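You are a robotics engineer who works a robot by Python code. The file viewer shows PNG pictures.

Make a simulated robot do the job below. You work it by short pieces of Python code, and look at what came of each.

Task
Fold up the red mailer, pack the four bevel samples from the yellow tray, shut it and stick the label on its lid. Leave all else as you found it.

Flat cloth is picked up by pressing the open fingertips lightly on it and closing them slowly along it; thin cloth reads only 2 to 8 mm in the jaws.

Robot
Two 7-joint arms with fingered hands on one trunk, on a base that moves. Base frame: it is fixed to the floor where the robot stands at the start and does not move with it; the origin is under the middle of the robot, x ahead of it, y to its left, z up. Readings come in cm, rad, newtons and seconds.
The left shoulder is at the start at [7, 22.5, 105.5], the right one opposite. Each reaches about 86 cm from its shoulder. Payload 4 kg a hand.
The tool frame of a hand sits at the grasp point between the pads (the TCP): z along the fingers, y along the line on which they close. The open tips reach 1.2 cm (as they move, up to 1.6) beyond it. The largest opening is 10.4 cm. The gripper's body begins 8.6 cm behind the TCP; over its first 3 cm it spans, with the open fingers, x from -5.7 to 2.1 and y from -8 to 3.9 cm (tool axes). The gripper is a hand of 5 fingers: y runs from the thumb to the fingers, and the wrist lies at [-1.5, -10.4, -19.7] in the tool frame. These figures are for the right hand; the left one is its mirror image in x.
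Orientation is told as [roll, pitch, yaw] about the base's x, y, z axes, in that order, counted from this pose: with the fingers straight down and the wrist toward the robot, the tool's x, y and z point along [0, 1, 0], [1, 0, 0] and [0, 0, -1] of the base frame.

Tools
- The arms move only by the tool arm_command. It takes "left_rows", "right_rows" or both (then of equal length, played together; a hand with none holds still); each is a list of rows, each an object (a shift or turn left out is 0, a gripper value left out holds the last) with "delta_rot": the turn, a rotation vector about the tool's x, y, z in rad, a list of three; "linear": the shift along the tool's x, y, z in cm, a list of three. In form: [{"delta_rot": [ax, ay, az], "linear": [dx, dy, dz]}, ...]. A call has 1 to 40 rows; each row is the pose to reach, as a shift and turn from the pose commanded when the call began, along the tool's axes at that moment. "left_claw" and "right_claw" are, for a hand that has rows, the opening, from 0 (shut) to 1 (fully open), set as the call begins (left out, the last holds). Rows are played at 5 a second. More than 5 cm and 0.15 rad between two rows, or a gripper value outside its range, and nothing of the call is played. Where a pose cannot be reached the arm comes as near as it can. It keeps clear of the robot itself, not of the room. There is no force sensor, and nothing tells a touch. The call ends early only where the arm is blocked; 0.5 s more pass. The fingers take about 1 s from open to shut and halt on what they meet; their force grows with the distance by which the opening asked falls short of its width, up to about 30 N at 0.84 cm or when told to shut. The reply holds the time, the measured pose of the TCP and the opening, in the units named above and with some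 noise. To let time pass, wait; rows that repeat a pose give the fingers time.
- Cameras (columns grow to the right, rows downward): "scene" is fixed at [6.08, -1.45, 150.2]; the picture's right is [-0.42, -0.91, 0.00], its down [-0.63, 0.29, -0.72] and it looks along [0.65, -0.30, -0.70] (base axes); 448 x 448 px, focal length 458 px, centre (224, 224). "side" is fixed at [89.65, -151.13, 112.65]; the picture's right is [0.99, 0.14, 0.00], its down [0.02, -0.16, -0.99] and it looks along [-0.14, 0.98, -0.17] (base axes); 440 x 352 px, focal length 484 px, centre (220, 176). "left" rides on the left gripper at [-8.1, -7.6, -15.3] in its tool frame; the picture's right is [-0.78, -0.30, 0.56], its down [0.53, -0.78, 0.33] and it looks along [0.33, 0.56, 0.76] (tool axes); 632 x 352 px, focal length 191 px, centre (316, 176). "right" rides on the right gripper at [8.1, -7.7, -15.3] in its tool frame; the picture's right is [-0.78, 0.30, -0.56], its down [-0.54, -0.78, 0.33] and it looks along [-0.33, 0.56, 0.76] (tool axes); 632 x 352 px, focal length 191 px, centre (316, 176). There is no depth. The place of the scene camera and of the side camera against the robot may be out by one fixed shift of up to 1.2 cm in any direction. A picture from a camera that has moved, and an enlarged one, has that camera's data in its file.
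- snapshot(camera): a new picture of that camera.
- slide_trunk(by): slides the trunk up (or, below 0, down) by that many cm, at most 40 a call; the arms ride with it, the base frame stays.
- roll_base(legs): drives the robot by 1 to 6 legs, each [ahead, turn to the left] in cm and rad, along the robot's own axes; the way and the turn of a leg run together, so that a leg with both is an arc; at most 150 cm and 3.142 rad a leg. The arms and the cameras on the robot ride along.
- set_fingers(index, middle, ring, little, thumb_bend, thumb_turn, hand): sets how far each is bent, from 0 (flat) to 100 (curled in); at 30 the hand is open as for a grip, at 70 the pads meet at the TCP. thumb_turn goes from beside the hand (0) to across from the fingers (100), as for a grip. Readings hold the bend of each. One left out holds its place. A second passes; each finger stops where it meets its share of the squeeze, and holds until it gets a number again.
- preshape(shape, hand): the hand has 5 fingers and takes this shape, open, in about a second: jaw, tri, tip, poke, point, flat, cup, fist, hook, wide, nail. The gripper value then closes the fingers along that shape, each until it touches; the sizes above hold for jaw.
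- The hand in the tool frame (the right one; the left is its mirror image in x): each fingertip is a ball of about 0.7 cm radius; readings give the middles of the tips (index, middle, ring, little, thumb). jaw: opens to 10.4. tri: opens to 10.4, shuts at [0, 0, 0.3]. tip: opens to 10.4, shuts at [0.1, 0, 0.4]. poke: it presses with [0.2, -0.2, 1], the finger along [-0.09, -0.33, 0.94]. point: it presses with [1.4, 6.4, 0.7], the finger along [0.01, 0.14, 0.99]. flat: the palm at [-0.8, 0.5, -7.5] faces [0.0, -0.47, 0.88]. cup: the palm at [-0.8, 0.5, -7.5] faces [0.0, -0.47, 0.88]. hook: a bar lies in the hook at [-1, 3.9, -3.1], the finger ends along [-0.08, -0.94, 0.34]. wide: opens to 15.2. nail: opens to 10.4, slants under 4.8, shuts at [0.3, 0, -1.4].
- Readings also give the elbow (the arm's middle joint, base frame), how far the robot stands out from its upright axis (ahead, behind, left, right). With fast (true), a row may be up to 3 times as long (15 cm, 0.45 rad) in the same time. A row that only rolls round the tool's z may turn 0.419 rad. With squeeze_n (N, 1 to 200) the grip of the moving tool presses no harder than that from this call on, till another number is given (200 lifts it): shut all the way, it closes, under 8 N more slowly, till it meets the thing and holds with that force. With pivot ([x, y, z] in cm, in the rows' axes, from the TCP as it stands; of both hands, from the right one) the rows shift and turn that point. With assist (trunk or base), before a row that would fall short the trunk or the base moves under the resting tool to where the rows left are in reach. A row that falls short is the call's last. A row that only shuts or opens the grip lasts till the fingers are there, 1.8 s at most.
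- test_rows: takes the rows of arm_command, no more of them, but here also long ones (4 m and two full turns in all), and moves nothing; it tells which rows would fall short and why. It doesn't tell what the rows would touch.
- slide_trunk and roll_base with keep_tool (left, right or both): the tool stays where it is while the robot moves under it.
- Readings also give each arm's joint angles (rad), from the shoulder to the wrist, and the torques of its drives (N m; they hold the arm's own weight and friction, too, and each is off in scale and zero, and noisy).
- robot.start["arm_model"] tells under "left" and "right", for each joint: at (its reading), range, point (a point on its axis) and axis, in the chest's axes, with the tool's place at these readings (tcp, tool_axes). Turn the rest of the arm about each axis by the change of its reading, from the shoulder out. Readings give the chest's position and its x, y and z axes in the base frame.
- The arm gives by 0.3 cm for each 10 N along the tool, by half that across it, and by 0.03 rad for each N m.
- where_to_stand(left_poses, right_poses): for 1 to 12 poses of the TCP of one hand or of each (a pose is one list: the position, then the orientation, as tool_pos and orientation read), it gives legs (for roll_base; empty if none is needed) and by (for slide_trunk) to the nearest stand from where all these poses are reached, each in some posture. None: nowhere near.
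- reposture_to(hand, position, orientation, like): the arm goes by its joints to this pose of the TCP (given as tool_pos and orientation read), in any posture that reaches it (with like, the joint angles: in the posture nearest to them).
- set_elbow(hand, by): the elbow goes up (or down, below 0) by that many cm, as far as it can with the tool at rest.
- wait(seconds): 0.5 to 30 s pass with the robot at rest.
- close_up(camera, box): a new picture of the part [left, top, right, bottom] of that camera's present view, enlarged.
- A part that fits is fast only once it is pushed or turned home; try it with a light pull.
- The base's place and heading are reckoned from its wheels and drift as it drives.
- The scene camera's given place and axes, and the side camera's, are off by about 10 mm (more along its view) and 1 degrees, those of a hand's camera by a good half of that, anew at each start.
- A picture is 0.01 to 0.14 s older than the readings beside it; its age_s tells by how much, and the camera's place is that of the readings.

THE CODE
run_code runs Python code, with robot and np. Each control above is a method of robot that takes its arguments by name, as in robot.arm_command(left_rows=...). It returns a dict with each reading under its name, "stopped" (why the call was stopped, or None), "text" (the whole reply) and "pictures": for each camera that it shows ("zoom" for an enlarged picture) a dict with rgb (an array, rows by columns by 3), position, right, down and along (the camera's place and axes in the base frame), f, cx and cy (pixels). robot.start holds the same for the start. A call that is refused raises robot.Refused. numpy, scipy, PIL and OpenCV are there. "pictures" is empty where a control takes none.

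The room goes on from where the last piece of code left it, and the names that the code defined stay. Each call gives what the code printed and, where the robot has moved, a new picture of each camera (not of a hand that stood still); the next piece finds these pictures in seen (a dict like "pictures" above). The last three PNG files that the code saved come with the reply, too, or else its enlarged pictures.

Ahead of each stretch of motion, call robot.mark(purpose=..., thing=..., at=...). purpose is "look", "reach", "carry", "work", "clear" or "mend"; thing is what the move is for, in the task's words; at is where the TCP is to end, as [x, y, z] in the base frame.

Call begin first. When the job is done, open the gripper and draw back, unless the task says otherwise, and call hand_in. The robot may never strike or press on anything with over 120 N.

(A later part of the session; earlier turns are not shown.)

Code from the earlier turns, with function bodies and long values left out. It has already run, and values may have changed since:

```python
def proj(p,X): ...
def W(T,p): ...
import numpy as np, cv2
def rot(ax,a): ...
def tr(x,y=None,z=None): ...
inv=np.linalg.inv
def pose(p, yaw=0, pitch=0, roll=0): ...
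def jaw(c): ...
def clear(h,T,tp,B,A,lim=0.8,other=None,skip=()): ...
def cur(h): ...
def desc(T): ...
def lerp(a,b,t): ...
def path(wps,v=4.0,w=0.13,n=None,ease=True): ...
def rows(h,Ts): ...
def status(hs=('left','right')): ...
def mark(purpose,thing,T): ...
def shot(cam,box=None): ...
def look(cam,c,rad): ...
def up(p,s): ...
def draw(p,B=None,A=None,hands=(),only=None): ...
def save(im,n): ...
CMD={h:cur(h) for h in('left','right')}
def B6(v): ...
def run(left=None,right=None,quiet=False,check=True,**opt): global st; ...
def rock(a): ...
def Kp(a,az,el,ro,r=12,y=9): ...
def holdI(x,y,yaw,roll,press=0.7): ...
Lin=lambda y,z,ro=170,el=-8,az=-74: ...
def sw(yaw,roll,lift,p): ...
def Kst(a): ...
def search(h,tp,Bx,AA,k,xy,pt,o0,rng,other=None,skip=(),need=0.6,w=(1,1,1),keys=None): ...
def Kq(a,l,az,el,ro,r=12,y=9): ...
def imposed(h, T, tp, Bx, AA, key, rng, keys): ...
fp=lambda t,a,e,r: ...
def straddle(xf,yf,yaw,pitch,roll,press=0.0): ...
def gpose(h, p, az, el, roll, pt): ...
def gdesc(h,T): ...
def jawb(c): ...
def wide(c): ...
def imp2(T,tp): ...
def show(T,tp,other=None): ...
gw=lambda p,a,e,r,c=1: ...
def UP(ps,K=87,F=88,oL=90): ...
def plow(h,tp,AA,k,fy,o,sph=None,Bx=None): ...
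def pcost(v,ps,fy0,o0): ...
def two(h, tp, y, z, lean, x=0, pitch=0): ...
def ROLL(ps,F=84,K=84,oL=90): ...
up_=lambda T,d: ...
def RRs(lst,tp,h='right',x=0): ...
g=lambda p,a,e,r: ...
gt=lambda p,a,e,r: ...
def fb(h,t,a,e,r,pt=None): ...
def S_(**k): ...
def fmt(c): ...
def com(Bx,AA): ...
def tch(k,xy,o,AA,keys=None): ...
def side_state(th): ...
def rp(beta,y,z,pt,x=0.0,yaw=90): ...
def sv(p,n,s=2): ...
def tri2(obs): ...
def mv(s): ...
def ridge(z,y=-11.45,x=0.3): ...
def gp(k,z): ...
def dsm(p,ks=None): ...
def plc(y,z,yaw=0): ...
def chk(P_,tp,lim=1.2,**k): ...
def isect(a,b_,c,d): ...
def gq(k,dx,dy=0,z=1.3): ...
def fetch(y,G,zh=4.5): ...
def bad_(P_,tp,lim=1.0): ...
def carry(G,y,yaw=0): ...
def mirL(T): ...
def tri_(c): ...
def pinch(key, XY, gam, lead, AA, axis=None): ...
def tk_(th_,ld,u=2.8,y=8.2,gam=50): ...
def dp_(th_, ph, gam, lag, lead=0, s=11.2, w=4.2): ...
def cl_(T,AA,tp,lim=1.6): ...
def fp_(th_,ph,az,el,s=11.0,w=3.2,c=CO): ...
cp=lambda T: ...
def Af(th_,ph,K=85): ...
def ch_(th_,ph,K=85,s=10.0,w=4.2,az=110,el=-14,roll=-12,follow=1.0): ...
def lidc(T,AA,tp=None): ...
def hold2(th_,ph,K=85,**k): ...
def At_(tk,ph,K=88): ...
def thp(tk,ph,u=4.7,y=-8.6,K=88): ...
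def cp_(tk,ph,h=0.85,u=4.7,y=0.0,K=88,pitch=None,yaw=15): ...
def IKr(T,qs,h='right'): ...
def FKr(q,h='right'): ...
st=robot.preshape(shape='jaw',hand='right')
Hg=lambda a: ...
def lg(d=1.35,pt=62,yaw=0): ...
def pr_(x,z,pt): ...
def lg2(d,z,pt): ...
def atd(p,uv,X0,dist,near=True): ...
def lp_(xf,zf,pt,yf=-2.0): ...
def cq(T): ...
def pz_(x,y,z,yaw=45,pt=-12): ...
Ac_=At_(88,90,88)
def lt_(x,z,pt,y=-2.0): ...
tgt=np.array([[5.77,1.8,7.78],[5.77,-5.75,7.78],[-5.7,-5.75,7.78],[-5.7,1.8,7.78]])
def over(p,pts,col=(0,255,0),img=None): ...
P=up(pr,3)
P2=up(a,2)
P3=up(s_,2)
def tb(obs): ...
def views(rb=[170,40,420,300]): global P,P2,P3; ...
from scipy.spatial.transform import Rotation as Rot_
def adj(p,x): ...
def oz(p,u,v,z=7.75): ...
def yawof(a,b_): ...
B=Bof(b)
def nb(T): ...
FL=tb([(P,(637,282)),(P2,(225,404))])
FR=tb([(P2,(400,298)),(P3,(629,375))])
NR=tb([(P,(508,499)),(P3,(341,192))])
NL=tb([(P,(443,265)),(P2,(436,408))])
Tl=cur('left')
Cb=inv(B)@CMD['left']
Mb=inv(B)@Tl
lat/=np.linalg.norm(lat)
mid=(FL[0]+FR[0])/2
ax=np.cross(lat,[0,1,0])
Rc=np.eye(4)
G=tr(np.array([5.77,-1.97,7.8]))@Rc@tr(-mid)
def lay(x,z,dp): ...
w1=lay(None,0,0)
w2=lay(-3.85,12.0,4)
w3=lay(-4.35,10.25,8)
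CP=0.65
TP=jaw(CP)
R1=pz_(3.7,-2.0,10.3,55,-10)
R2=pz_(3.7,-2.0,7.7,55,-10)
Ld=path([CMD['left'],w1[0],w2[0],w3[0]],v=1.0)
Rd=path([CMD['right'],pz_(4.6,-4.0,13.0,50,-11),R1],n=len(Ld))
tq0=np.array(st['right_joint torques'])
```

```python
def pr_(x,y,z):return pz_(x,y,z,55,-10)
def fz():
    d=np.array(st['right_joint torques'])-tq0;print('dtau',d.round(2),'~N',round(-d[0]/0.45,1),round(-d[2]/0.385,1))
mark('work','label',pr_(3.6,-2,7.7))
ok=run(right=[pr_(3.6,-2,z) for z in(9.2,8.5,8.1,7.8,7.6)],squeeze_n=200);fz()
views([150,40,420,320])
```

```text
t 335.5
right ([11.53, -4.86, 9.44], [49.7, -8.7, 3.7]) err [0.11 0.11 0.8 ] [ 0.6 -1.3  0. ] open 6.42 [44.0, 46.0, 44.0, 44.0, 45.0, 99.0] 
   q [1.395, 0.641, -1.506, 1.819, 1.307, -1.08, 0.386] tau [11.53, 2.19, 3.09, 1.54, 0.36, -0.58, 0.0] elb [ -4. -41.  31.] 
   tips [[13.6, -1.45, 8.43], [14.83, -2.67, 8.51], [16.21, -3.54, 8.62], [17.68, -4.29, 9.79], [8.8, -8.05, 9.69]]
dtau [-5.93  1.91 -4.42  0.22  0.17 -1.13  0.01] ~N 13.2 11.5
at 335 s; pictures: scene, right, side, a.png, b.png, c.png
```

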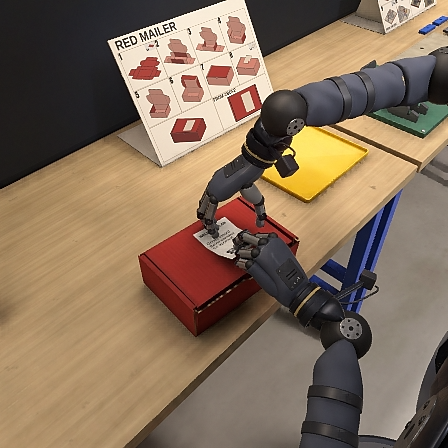

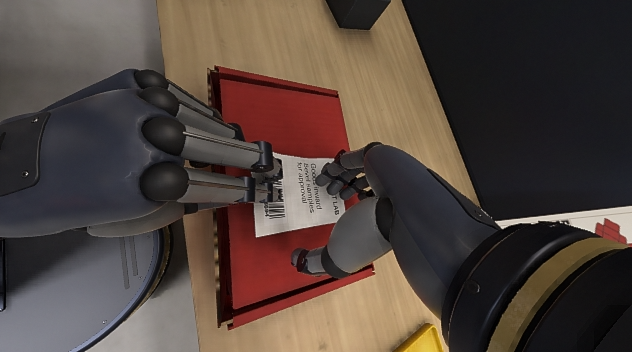

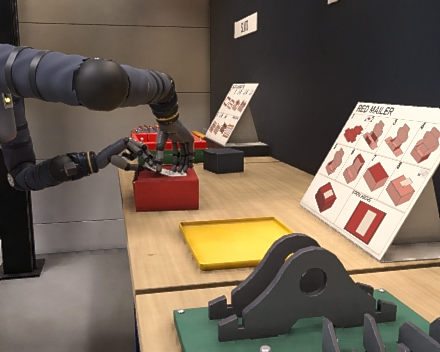

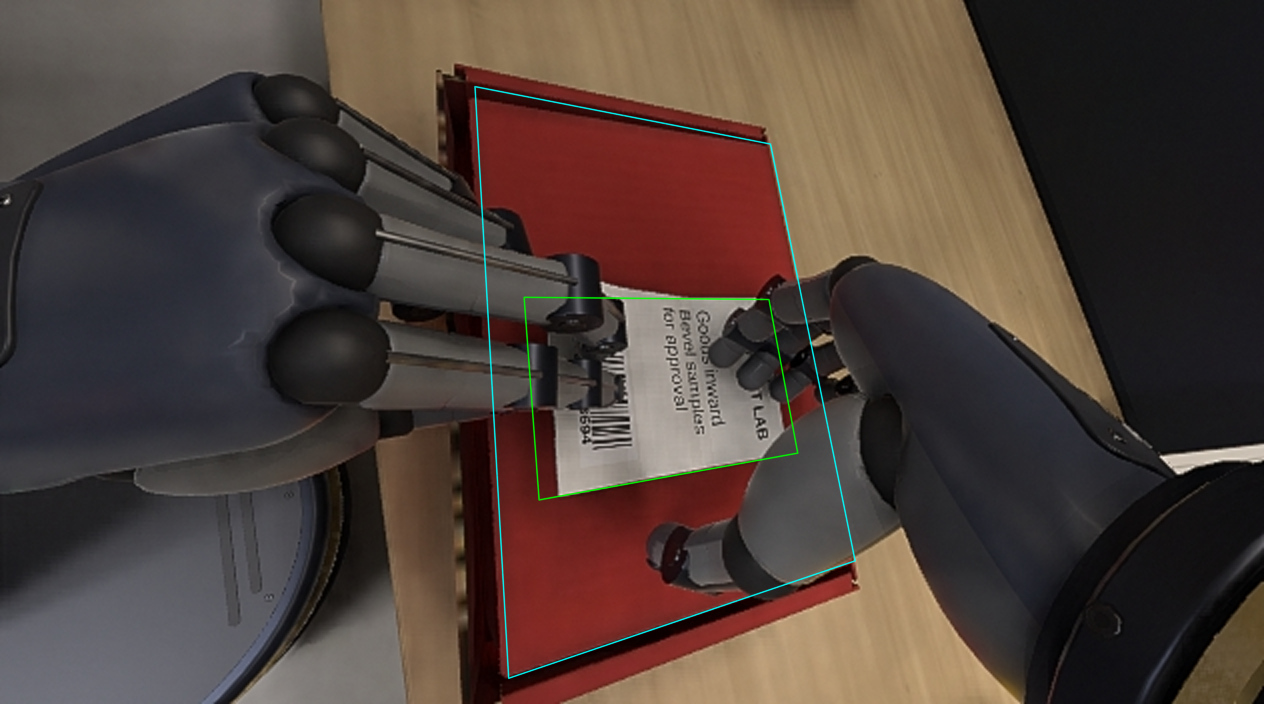

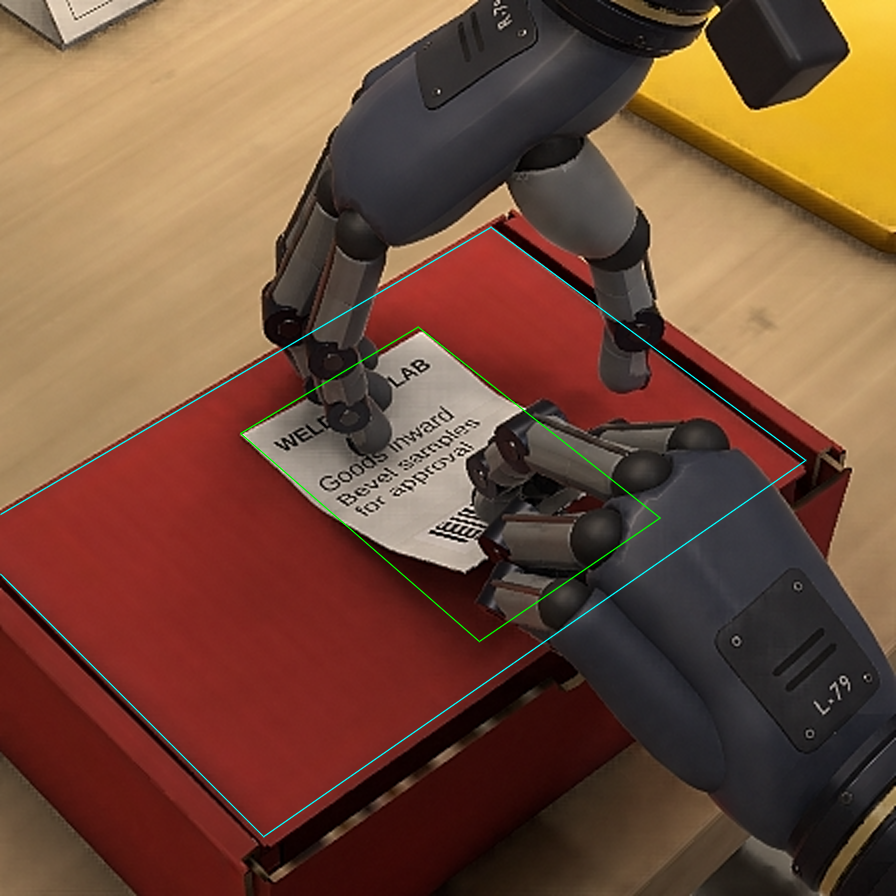

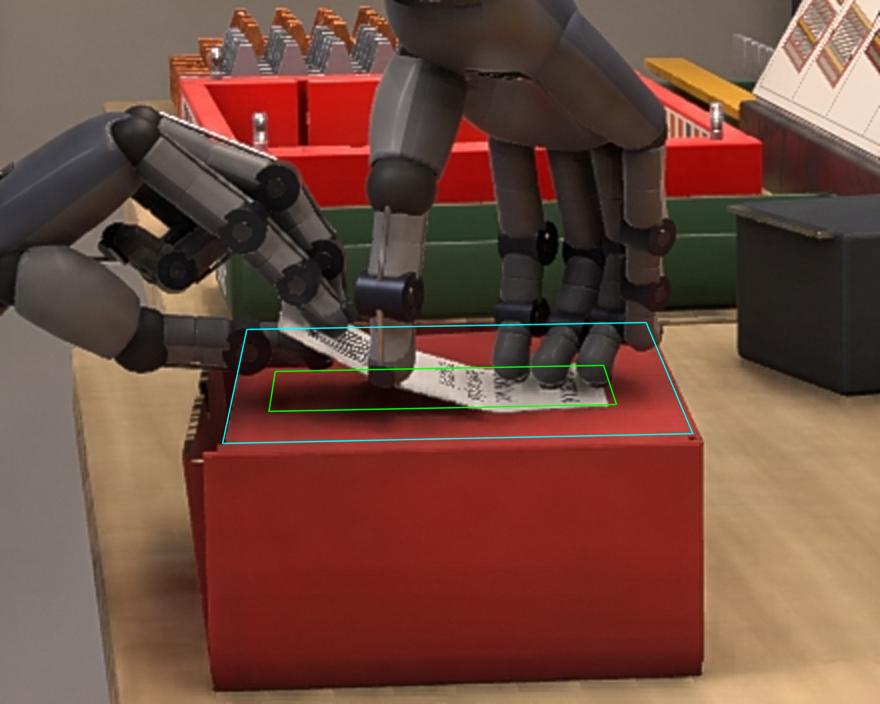

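```python
mark('clear','label',up_(CMD['left'],[-1.0,0,0]))
st=robot.set_fingers(index=55,middle=55,hand='left');status(('left',))
tl0=np.array(st['left_joint torques'])
z0=up(look('side',W(B,np.array([[-2,-2,9.]]))[0],7),2)
C=CMD['left']
ok=run(left=[up_(C,[-0.3,0,0]),up_(C,[-0.7,0,0]),up_(C,[-1.0,0,0])]);fz();print((np.array(st['left_joint torques'])-tl0).round(2))
views([150,40,420,320])
z1=up(look('side',W(B,np.array([[-2,-2,9.]]))[0],7),2)
save(np.concatenate([z0['rgb'][150:600],z1['rgb'][150:600]]),'c.png')
```

```text
left ([7.18, -1.35, 10.15], [8.1, 63.0, -12.4]) err [0.04 0.1  0.16] [-0.2 -1.1  0.1] open 1.04 [62.0, 64.0, 100.0, 100.0, 66.0, 100.0] 
   q [0.101, 0.243, -1.077, 2.005, 1.716, 1.052, -1.669] tau [5.04, -1.93, 1.71, 6.11, -0.91, -0.12, -0.02] elb [-29.  28.   4.] 
   tips [[8.25, -2.29, 11.43], [8.18, -0.5, 11.38], [1.2, 1.74, 12.48], [0.75, 2.85, 12.46], [6.93, -1.48, 9.28]]
t 338.6
left ([6.32, -1.38, 10.11], [7.9, 63.1, -12.2]) err [ 0.18 -0.04  0.12] [-0.1 -1.2  0.1] open 1.86 [58.0, 57.0, 100.0, 100.0, 68.0, 100.0] 
   q [0.084, 0.251, -1.087, 2.018, 1.696, 1.061, -1.667] tau [3.19, -2.06, 0.13, 7.37, -1.21, -0.27, -0.02] elb [-29.  29.   4.] 
   tips [[7.63, -2.41, 11.87], [7.77, -0.73, 11.92], [0.33, 1.7, 12.44], [-0.11, 2.81, 12.41], [6.06, -1.67, 9.08]]
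dtau [-6.77  0.32 -4.78 -0.82 -0.22 -0.48 -0.06] ~N 15.0 12.4
[-1.85 -0.13 -1.58  1.26 -0.3  -0.15  0.  ]
at 339 s; pictures: scene, left, side, a.png, b.png, c.png
```

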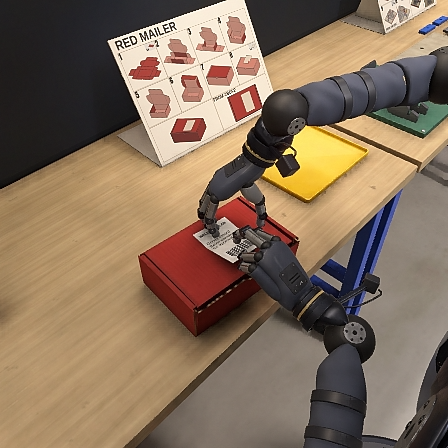

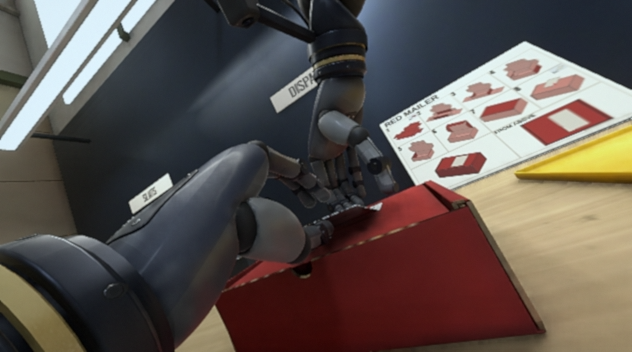

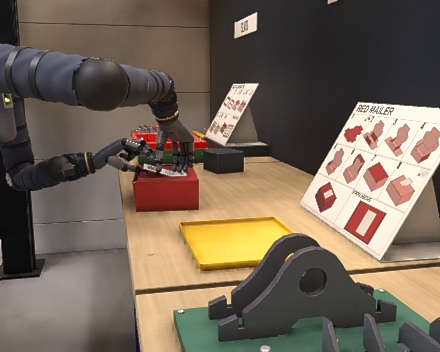

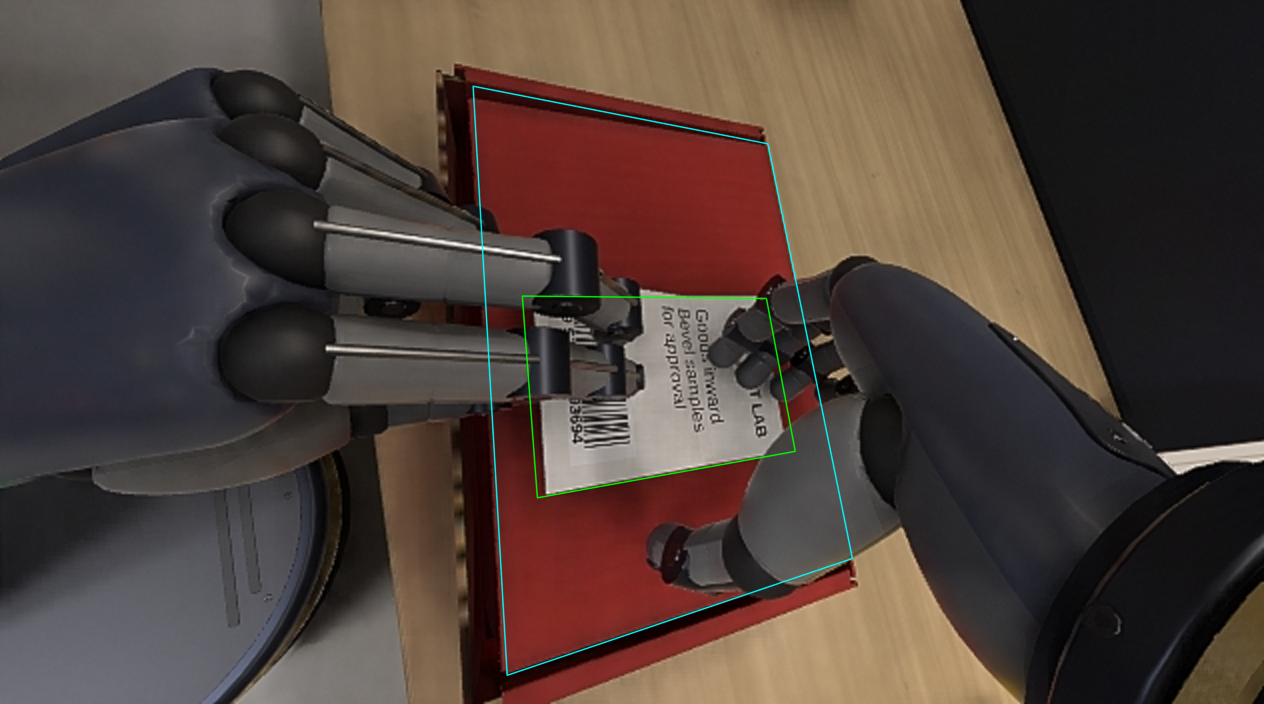

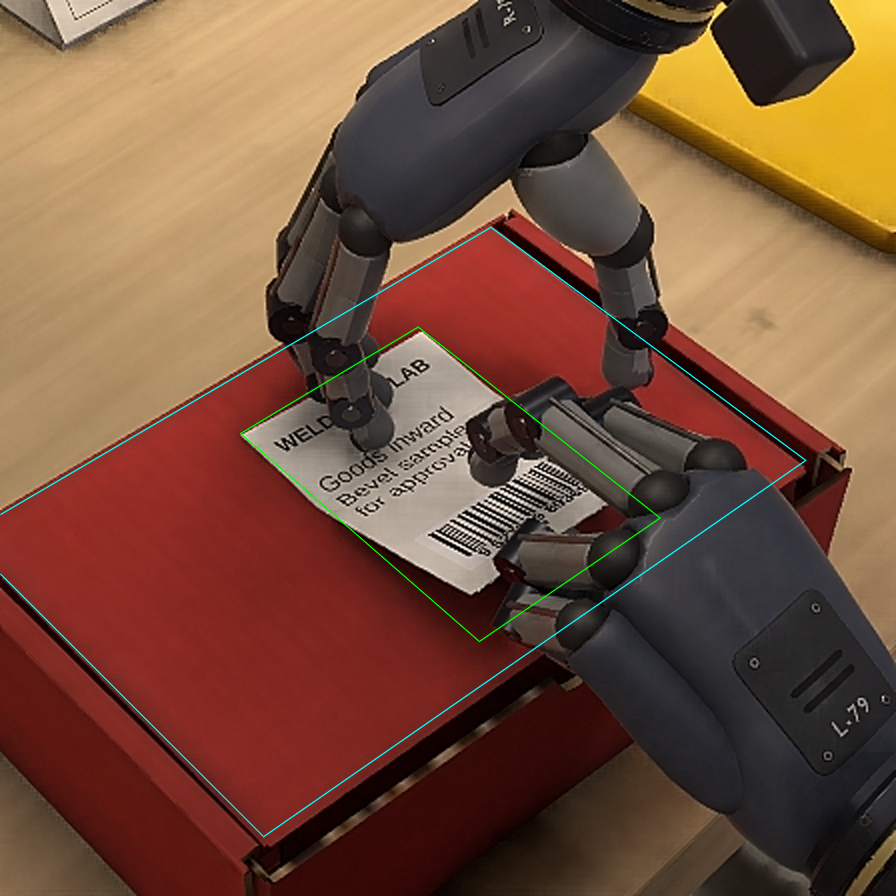

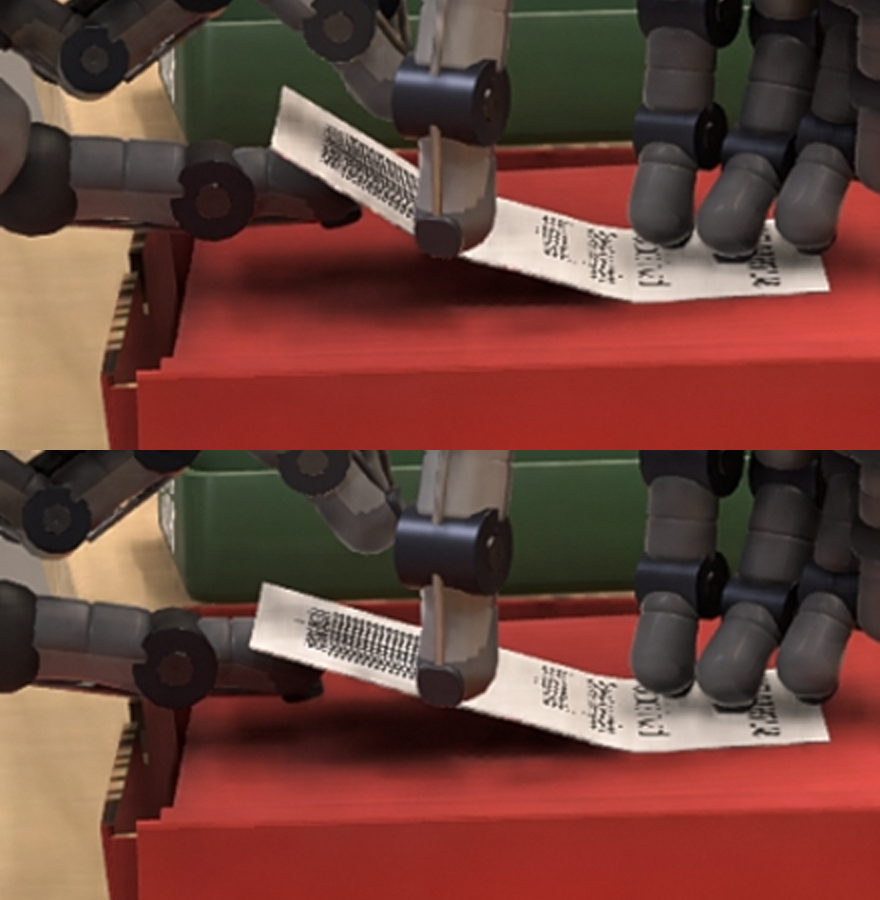

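```python
C=CMD['left']
mark('clear','label',up_(C,[-2.4,0,0.4]))
ok=run(left=[up_(C,[-0.35,0,0.05]),up_(C,[-0.7,0,0.1]),up_(C,[-1.1,0,0.15]),up_(C,[-1.5,0,0.2]),up_(C,[-1.9,0,0.25])]);fz();print((np.array(st['left_joint torques'])-tl0).round(2))
views([150,40,420,320])
z2=up(look('side',W(B,np.array([[-2,-2,9.]]))[0],7),2)
save(np.concatenate([z1['rgb'][150:600],z2['rgb'][150:600]]),'c.png')
```

```text
t 340.9
left ([4.25, -1.19, 10.34], [8.1, 63.1, -12.4]) err [-0.01 -0.04  0.1 ] [-0.2 -1.2  0. ] open 2.18 [53.0, 55.0, 100.0, 100.0, 68.0, 100.0] 
   q [0.054, 0.269, -1.122, 2.061, 1.669, 1.091, -1.679] tau [3.85, -2.66, 1.22, 6.11, -0.91, -0.25, -0.02] elb [-30.  29.   3.] 
   tips [[5.86, -1.82, 12.57], [5.85, -0.14, 12.44], [-1.74, 1.9, 12.66], [-2.18, 3.01, 12.64], [3.99, -1.38, 9.45]]
dtau [-6.98  0.9  -5.38 -0.95 -0.07 -1.25 -0.07] ~N 15.5 14.0
[-1.19 -0.73 -0.49  0.    0.   -0.13  0.  ]
at 341 s; pictures: scene, left, side, a.png, b.png, c.png
```

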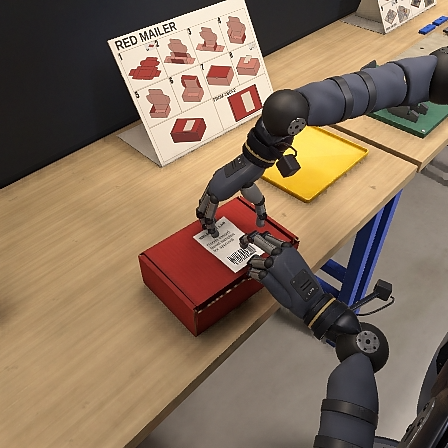

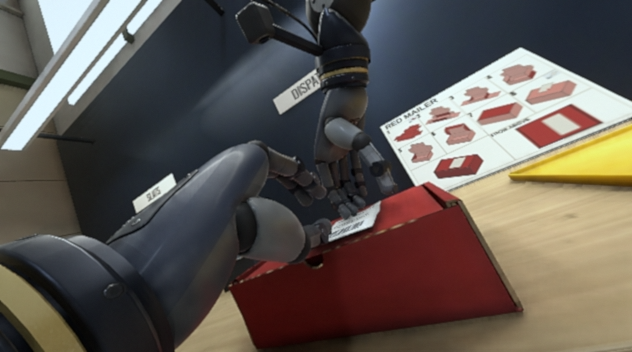

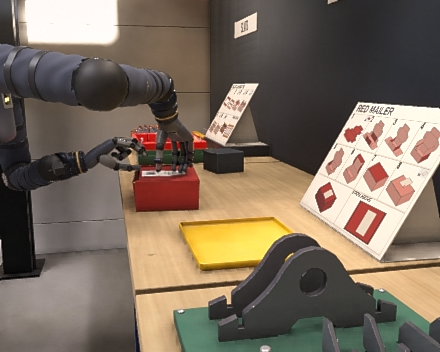

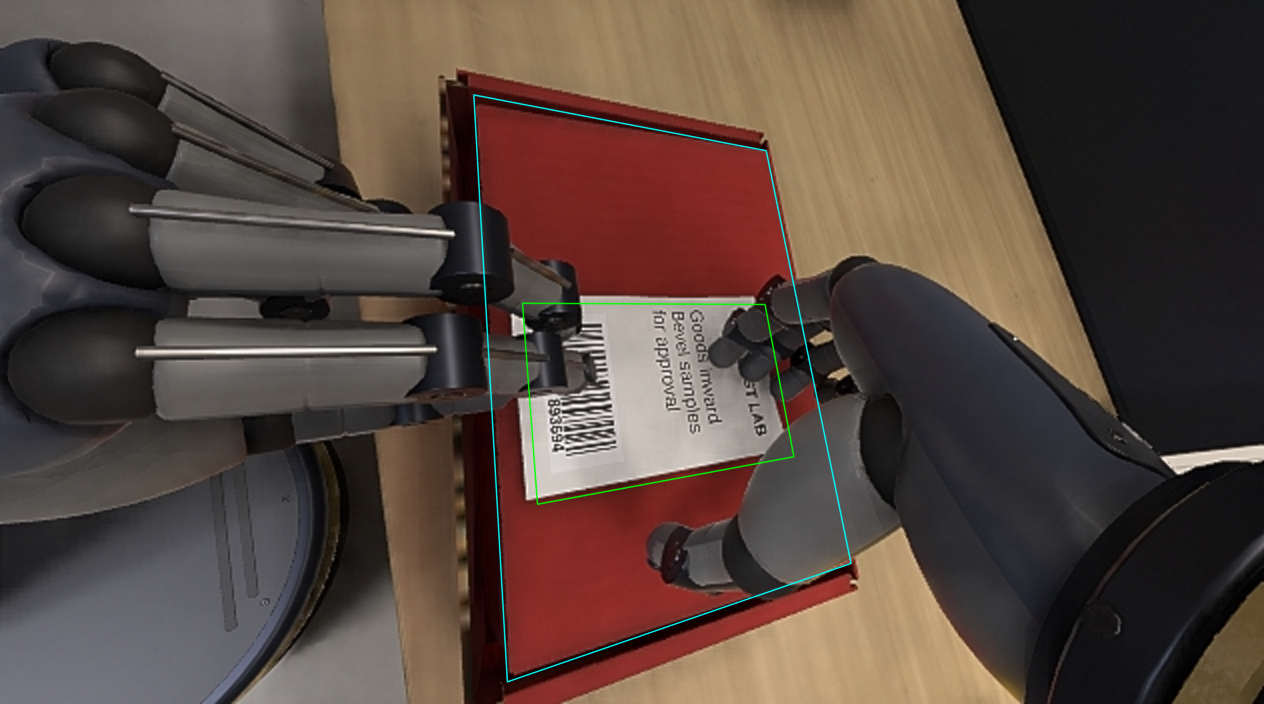

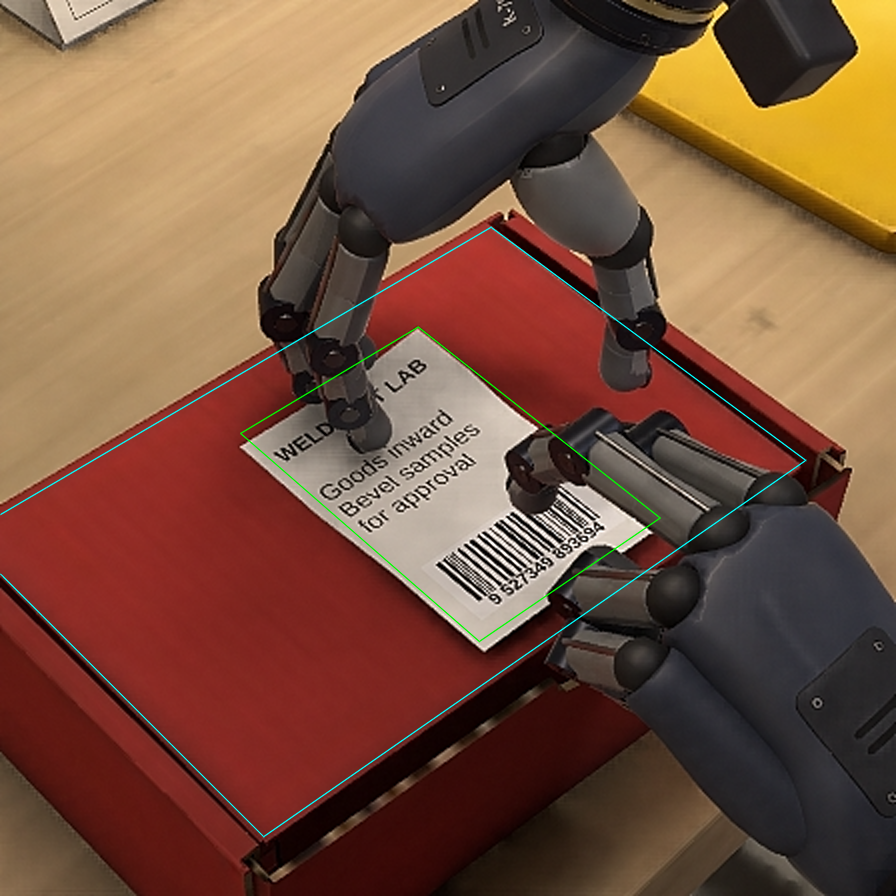

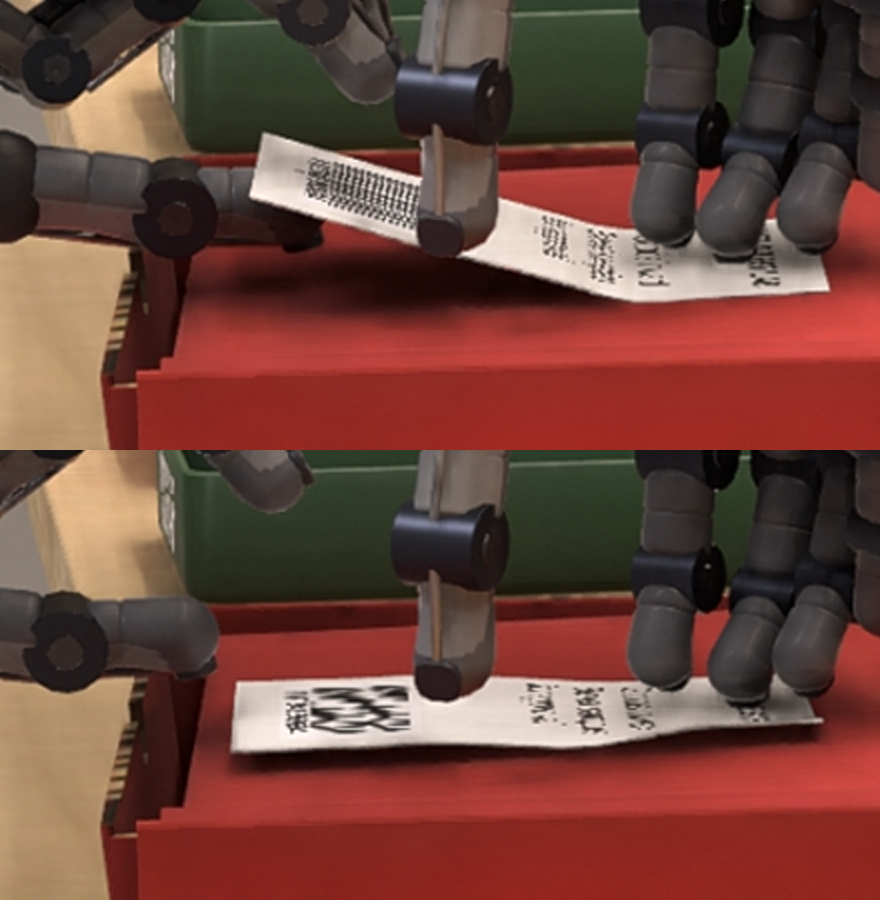

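```python
c=W(B,np.array([[3,-2,8.]]))[0]
save(up(look('side',c,5),2)['rgb'],'a.png')
save(up(shot('left',[320,175,410,250]),2)['rgb'],'b.png')
save(up(shot('right',[270,140,380,235]),2)['rgb'],'c.png')
status()
```

```text
left ([4.25, -1.19, 10.34], [8.1, 63.1, -12.4]) err [-0.01 -0.04  0.1 ] [-0.2 -1.2  0. ] open 2.18 [53.0, 55.0, 100.0, 100.0, 68.0, 100.0] 
   q [0.054, 0.269, -1.122, 2.061, 1.669, 1.091, -1.679] tau [3.85, -2.66, 1.22, 6.11, -0.91, -0.25, -0.02] elb [-30.  29.   3.] 
   tips [[5.86, -1.82, 12.57], [5.85, -0.14, 12.44], [-1.74, 1.9, 12.66], [-2.18, 3.01, 12.64], [3.99, -1.38, 9.45]]
right ([11.47, -4.69, 9.58], [49.8, -8.3, 3.7]) err [0.04 0.27 0.94] [ 0.9 -1.5  0.2] open 6.71 [44.0, 42.0, 44.0, 44.0, 45.0, 99.0] 
   q [1.396, 0.644, -1.504, 1.824, 1.306, -1.077, 0.387] tau [10.48, 1.18, 2.13, 0.37, 0.12, -0.7, -0.08] elb [ -4. -40.  30.] 
   tips [[13.53, -1.28, 8.6], [15.05, -2.14, 8.47], [16.15, -3.36, 8.79], [17.62, -4.11, 9.95], [8.75, -7.89, 9.81]]
at 341 s; pictures: a.png, b.png, c.png
```

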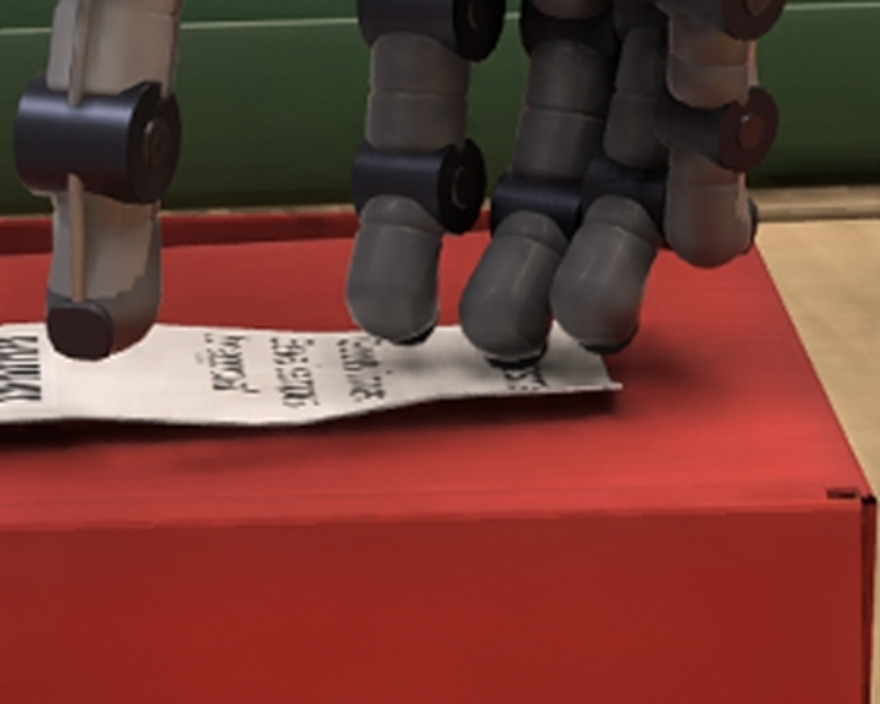

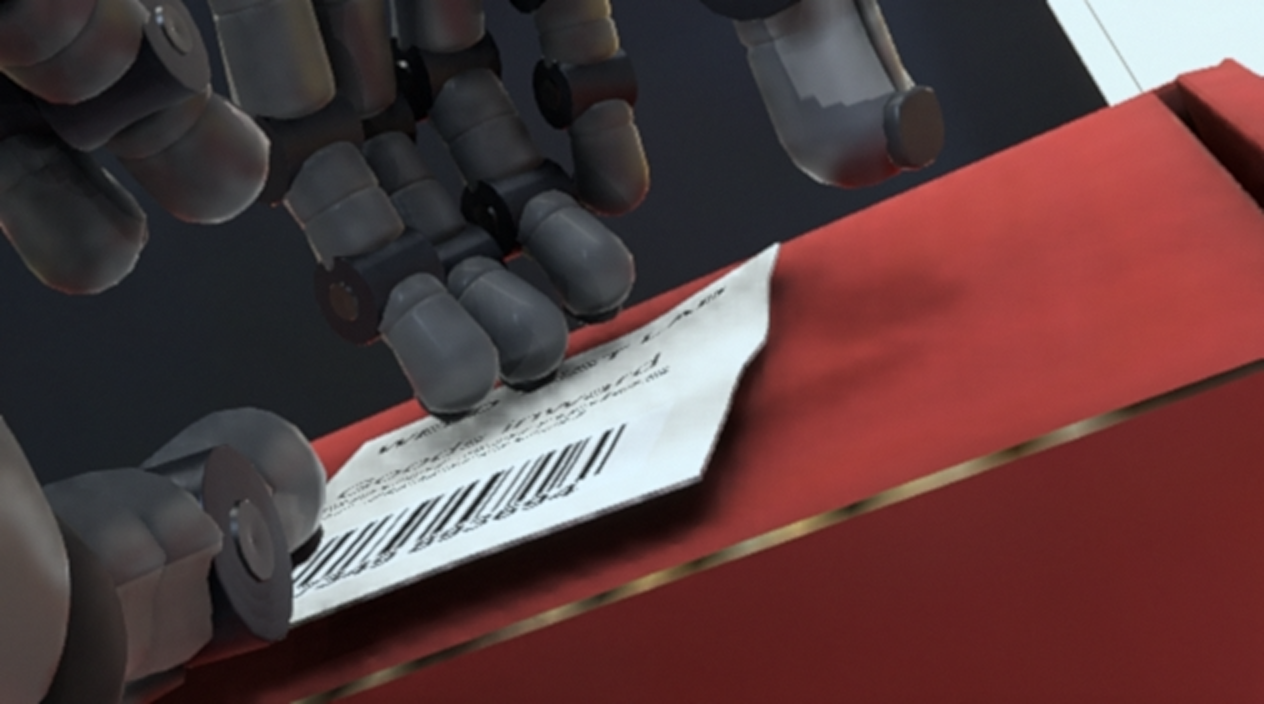

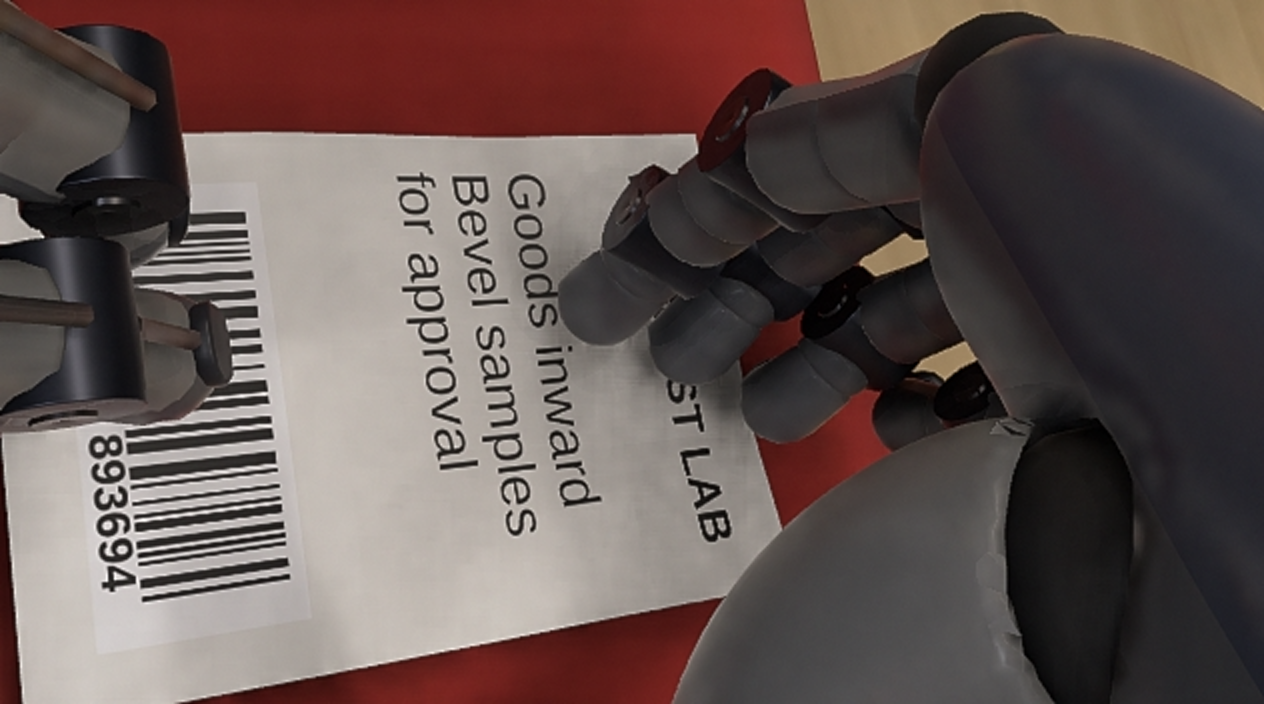

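```python
def pq(x,y,z,yaw=55,pt=-10,ro=2.5):
    # like pz_, with the ring finger rolled down a little so that the tips stay level under load
    T=inv(B)@pz_(x,y,z,yaw,pt);c=np.array([x,y,z]);ax=rot('z',yaw)[:3,0]
    Rr_=np.eye(4);Rr_[:3,:3]=Rot_.from_rotvec(ax*np.radians(ro)).as_matrix()
    return B@tr(c)@Rr_@tr(-c)@T
print(W(inv(B)@pq(3.6,-2,7.9),TP).round(2))
TL=tri_(0.0)
def ls(x,y,z,pt=40,yaw=-12):
    T=pose([0,0,0],yaw,pt,0);th=np.array([0,-0.8,0.3]);return B@tr(np.array([x,y,z])-T[:3,:3]@th)@T
C=CMD['left']
S1=ls(-2.5,8.3,11.0);S2=ls(-2.5,8.3,8.0)
Ls=path([C,up_(C,[0.2,3,2.0]),S1],v=2.5)
print(robot.test_rows(left_rows=rows('left',Ls+[lerp(S1,S2,.5),S2]))['text'])
for l in Ls+[S2]:print(desc(inv(B)@l),fmt(clear('left',l,TL,B,Ac_,1.5,other=('right',CMD['right'],TP))))
for x in(5,0,-5):
  for y in(0.9,-4.8):
    for yaw in(55,35):
      print(x,y,yaw,fmt(clear('right',pq(x,y,8.5,yaw),TP,B,Ac_,3.5,other=('left',S2,TL),skip=('lid','dR','dL','K','tuck'))))
```

```text
[[ 2.19 -1.07  8.02]
 [ 3.56 -2.05  7.75]
 [ 5.05 -2.88  7.93]
 [ 6.52 -3.71  9.4 ]
 [-1.83 -8.17  9.47]]
every row is in reach
left fingertips at the last pose, as now bent (base frame): [[55.5, -17.3, 92.3], [55.4, -15.6, 92.4], [48.3, -14.5, 95.6], [47.9, -13.4, 95.9], [52.6, -16.8, 90.2]]
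([-7.04, -0.77, 10.94], [13.3, 61.9, -11.6]) {'F': ('thumb2', 1.43)}
([-6.95, 0.78, 12.07], [13.3, 61.9, -11.6]) {}
([-6.45, 2.95, 12.24], [11.9, 61.2, -10.7]) {}
([-5.59, 5.04, 12.2], [6.5, 57.9, -7.3]) {}
([-4.52, 6.6, 12.11], [-0.2, 52.8, -3.8]) {}
([-3.5, 7.53, 11.98], [-5.7, 47.4, -1.6]) {}
([-2.62, 8.02, 11.84], [-9.8, 42.8, -0.4]) {}
([-2.09, 8.21, 11.74], [-12.0, 40.0, 0.0]) {}
([-2.09, 8.21, 8.74], [-12.0, 40.0, 0.0]) {'lid': ('thumb2', -0.57), 'tuck': ('thumb1', 1.1)}
5 0.9 55 {}
5 0.9 35 {}
5 -4.8 55 {'eFR': ('thumb2', 2.73), 'eKR': ('thumb2', 3.26), 'oR': ('thumb2', 1.66), 'sR': ('thumb2', 1.46), 'iR': ('thumb2', 1.46)}
5 -4.8 35 {'eFR': ('thumb2', 3.33), 'oR': ('thumb2', 3.14), 'sR': ('thumb2', 2.69), 'iR': ('thumb2', 2.69)}
0 0.9 55 {'F': ('thumb2', 2.93), 'hand': ('index1', 3.41)}
0 0.9 35 {'F': ('thumb2', 1.79), 'hand': ('index1', 3.3)}
0 -4.8 55 {'F': ('thumb2', 2.93), 'eFR': ('thumb2', 1.8), 'oR': ('thumb2', 1.66), 'sR': ('thumb2', 1.46), 'iR': ('thumb2', 1.46)}
0 -4.8 35 {'F': ('thumb2', 1.79), 'eFR': ('thumb2', 3.16), 'oR': ('thumb2', 3.14), 'sR': ('thumb2', 2.69), 'iR': ('thumb2', 2.69)}
-5 0.9 55 {'F': ('index2', 1.39), 'hand': ('middle0', 3.08)}
-5 0.9 35 {'F': ('index2', 1.76), 'hand': ('index0', 3.26)}
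-5 -4.8 55 {'F': ('index2', 1.39), 'eFR': ('thumb2', 2.57), 'oR': ('thumb2', 2.77), 'sR': ('thumb2', 2.98), 'iR': ('thumb2', 2.98)}
-5 -4.8 35 {'F': ('index2', 1.76)}
at 341 s; pictures: scene, side
```

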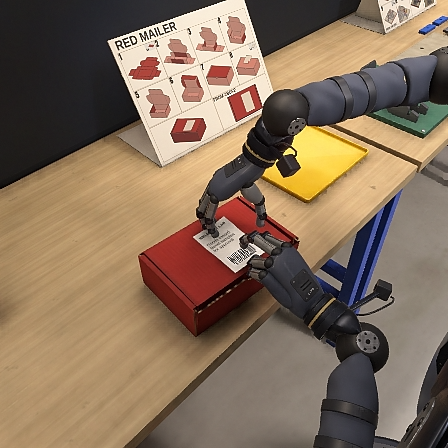

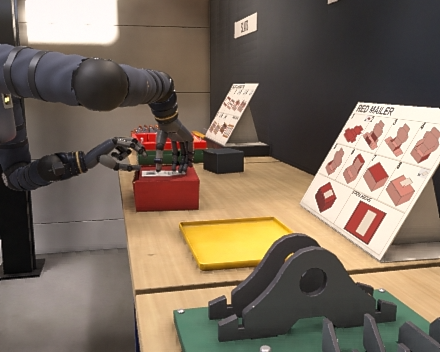

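```python
S2=ls(-2.5,8.3,7.75)
Ls=path([C,up_(C,[0.2,3,2.0]),ls(-2.7,8.1,10.3),ls(-2.5,8.3,8.9)],v=2.6)+[ls(-2.5,8.3,8.2),S2]
mark('reach','red mailer',S2)
ok=run(left=Ls,left_claw=0,squeeze_n=200)
print((np.array(st['left_joint torques'])-tl0).round(2))
if ok:
    Rs=[pq(3.3,-2,7.75)]+[pq(x,-2,7.8,yaw) for x,yaw in zip(np.linspace(2.2,-4.9,6),np.linspace(53,45,6))]
    mark('work','label',Rs[-1])
    ok=run(right=Rs);fz()
def v2():
    c=W(B,np.array([[0,-2,8.]]))[0]
    save(up(look('side',c,8),2)['rgb'],'a.png')
    p=up(look('scene',c,12),2);save(over(p,tgt,img=np.array(draw(p,B,Ac_,only=['lid']))),'b.png')
    p=shot('left');u,v=np.array(proj(p,c[None]))[0][:2]
    save(up(shot('left',[int(max(0,u-60)),int(max(0,v-45)),int(min(632,u+60)),int(min(352,v+45))]),2)['rgb'],'c.png')
v2()
```

```text
t 343.4
left ([10.37, 8.35, 8.55], [-18.0, 41.1, -0.1]) err [0.14 0.2  0.05] [-0.4 -1.1 -0.1] open 0.03 [71.0, 71.0, 100.0, 100.0, 70.0, 100.0] 
   q [0.316, 0.712, -0.909, 2.258, 2.752, 0.888, -2.059] tau [6.85, 4.35, 4.4, 4.93, -0.84, -0.6, 0.07] elb [-24.  43.  11.] 
   tips [[10.5, 7.37, 8.4], [10.96, 9.22, 8.62], [6.78, 12.14, 12.78], [6.85, 13.27, 13.19], [10.64, 8.23, 8.71]]
[ 1.81  6.28  2.69 -1.18  0.07 -0.48  0.09]
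t 345.3
right ([2.78, -3.46, 9.36], [40.0, -8.7, 6.7]) err [0.13 0.03 0.48] [ 0.7 -1.  -0.2] open 6.53 [44.0, 44.0, 44.0, 44.0, 45.0, 99.0] 
   q [1.374, 0.693, -1.531, 2.15, 1.103, -1.168, 0.883] tau [10.52, 1.7, 3.72, 2.43, 0.93, -0.07, -0.08] elb [ -5. -42.  30.] 
   tips [[5.38, -0.44, 8.38], [6.46, -1.71, 8.33], [7.58, -2.95, 8.4], [8.94, -4.0, 9.48], [-0.46, -6.13, 9.62]]
dtau [-6.94  1.42 -3.79  1.11  0.74 -0.62 -0.07] ~N 15.4 9.8
at 346 s; pictures: scene, right, left, side, a.png, b.png, c.png
```

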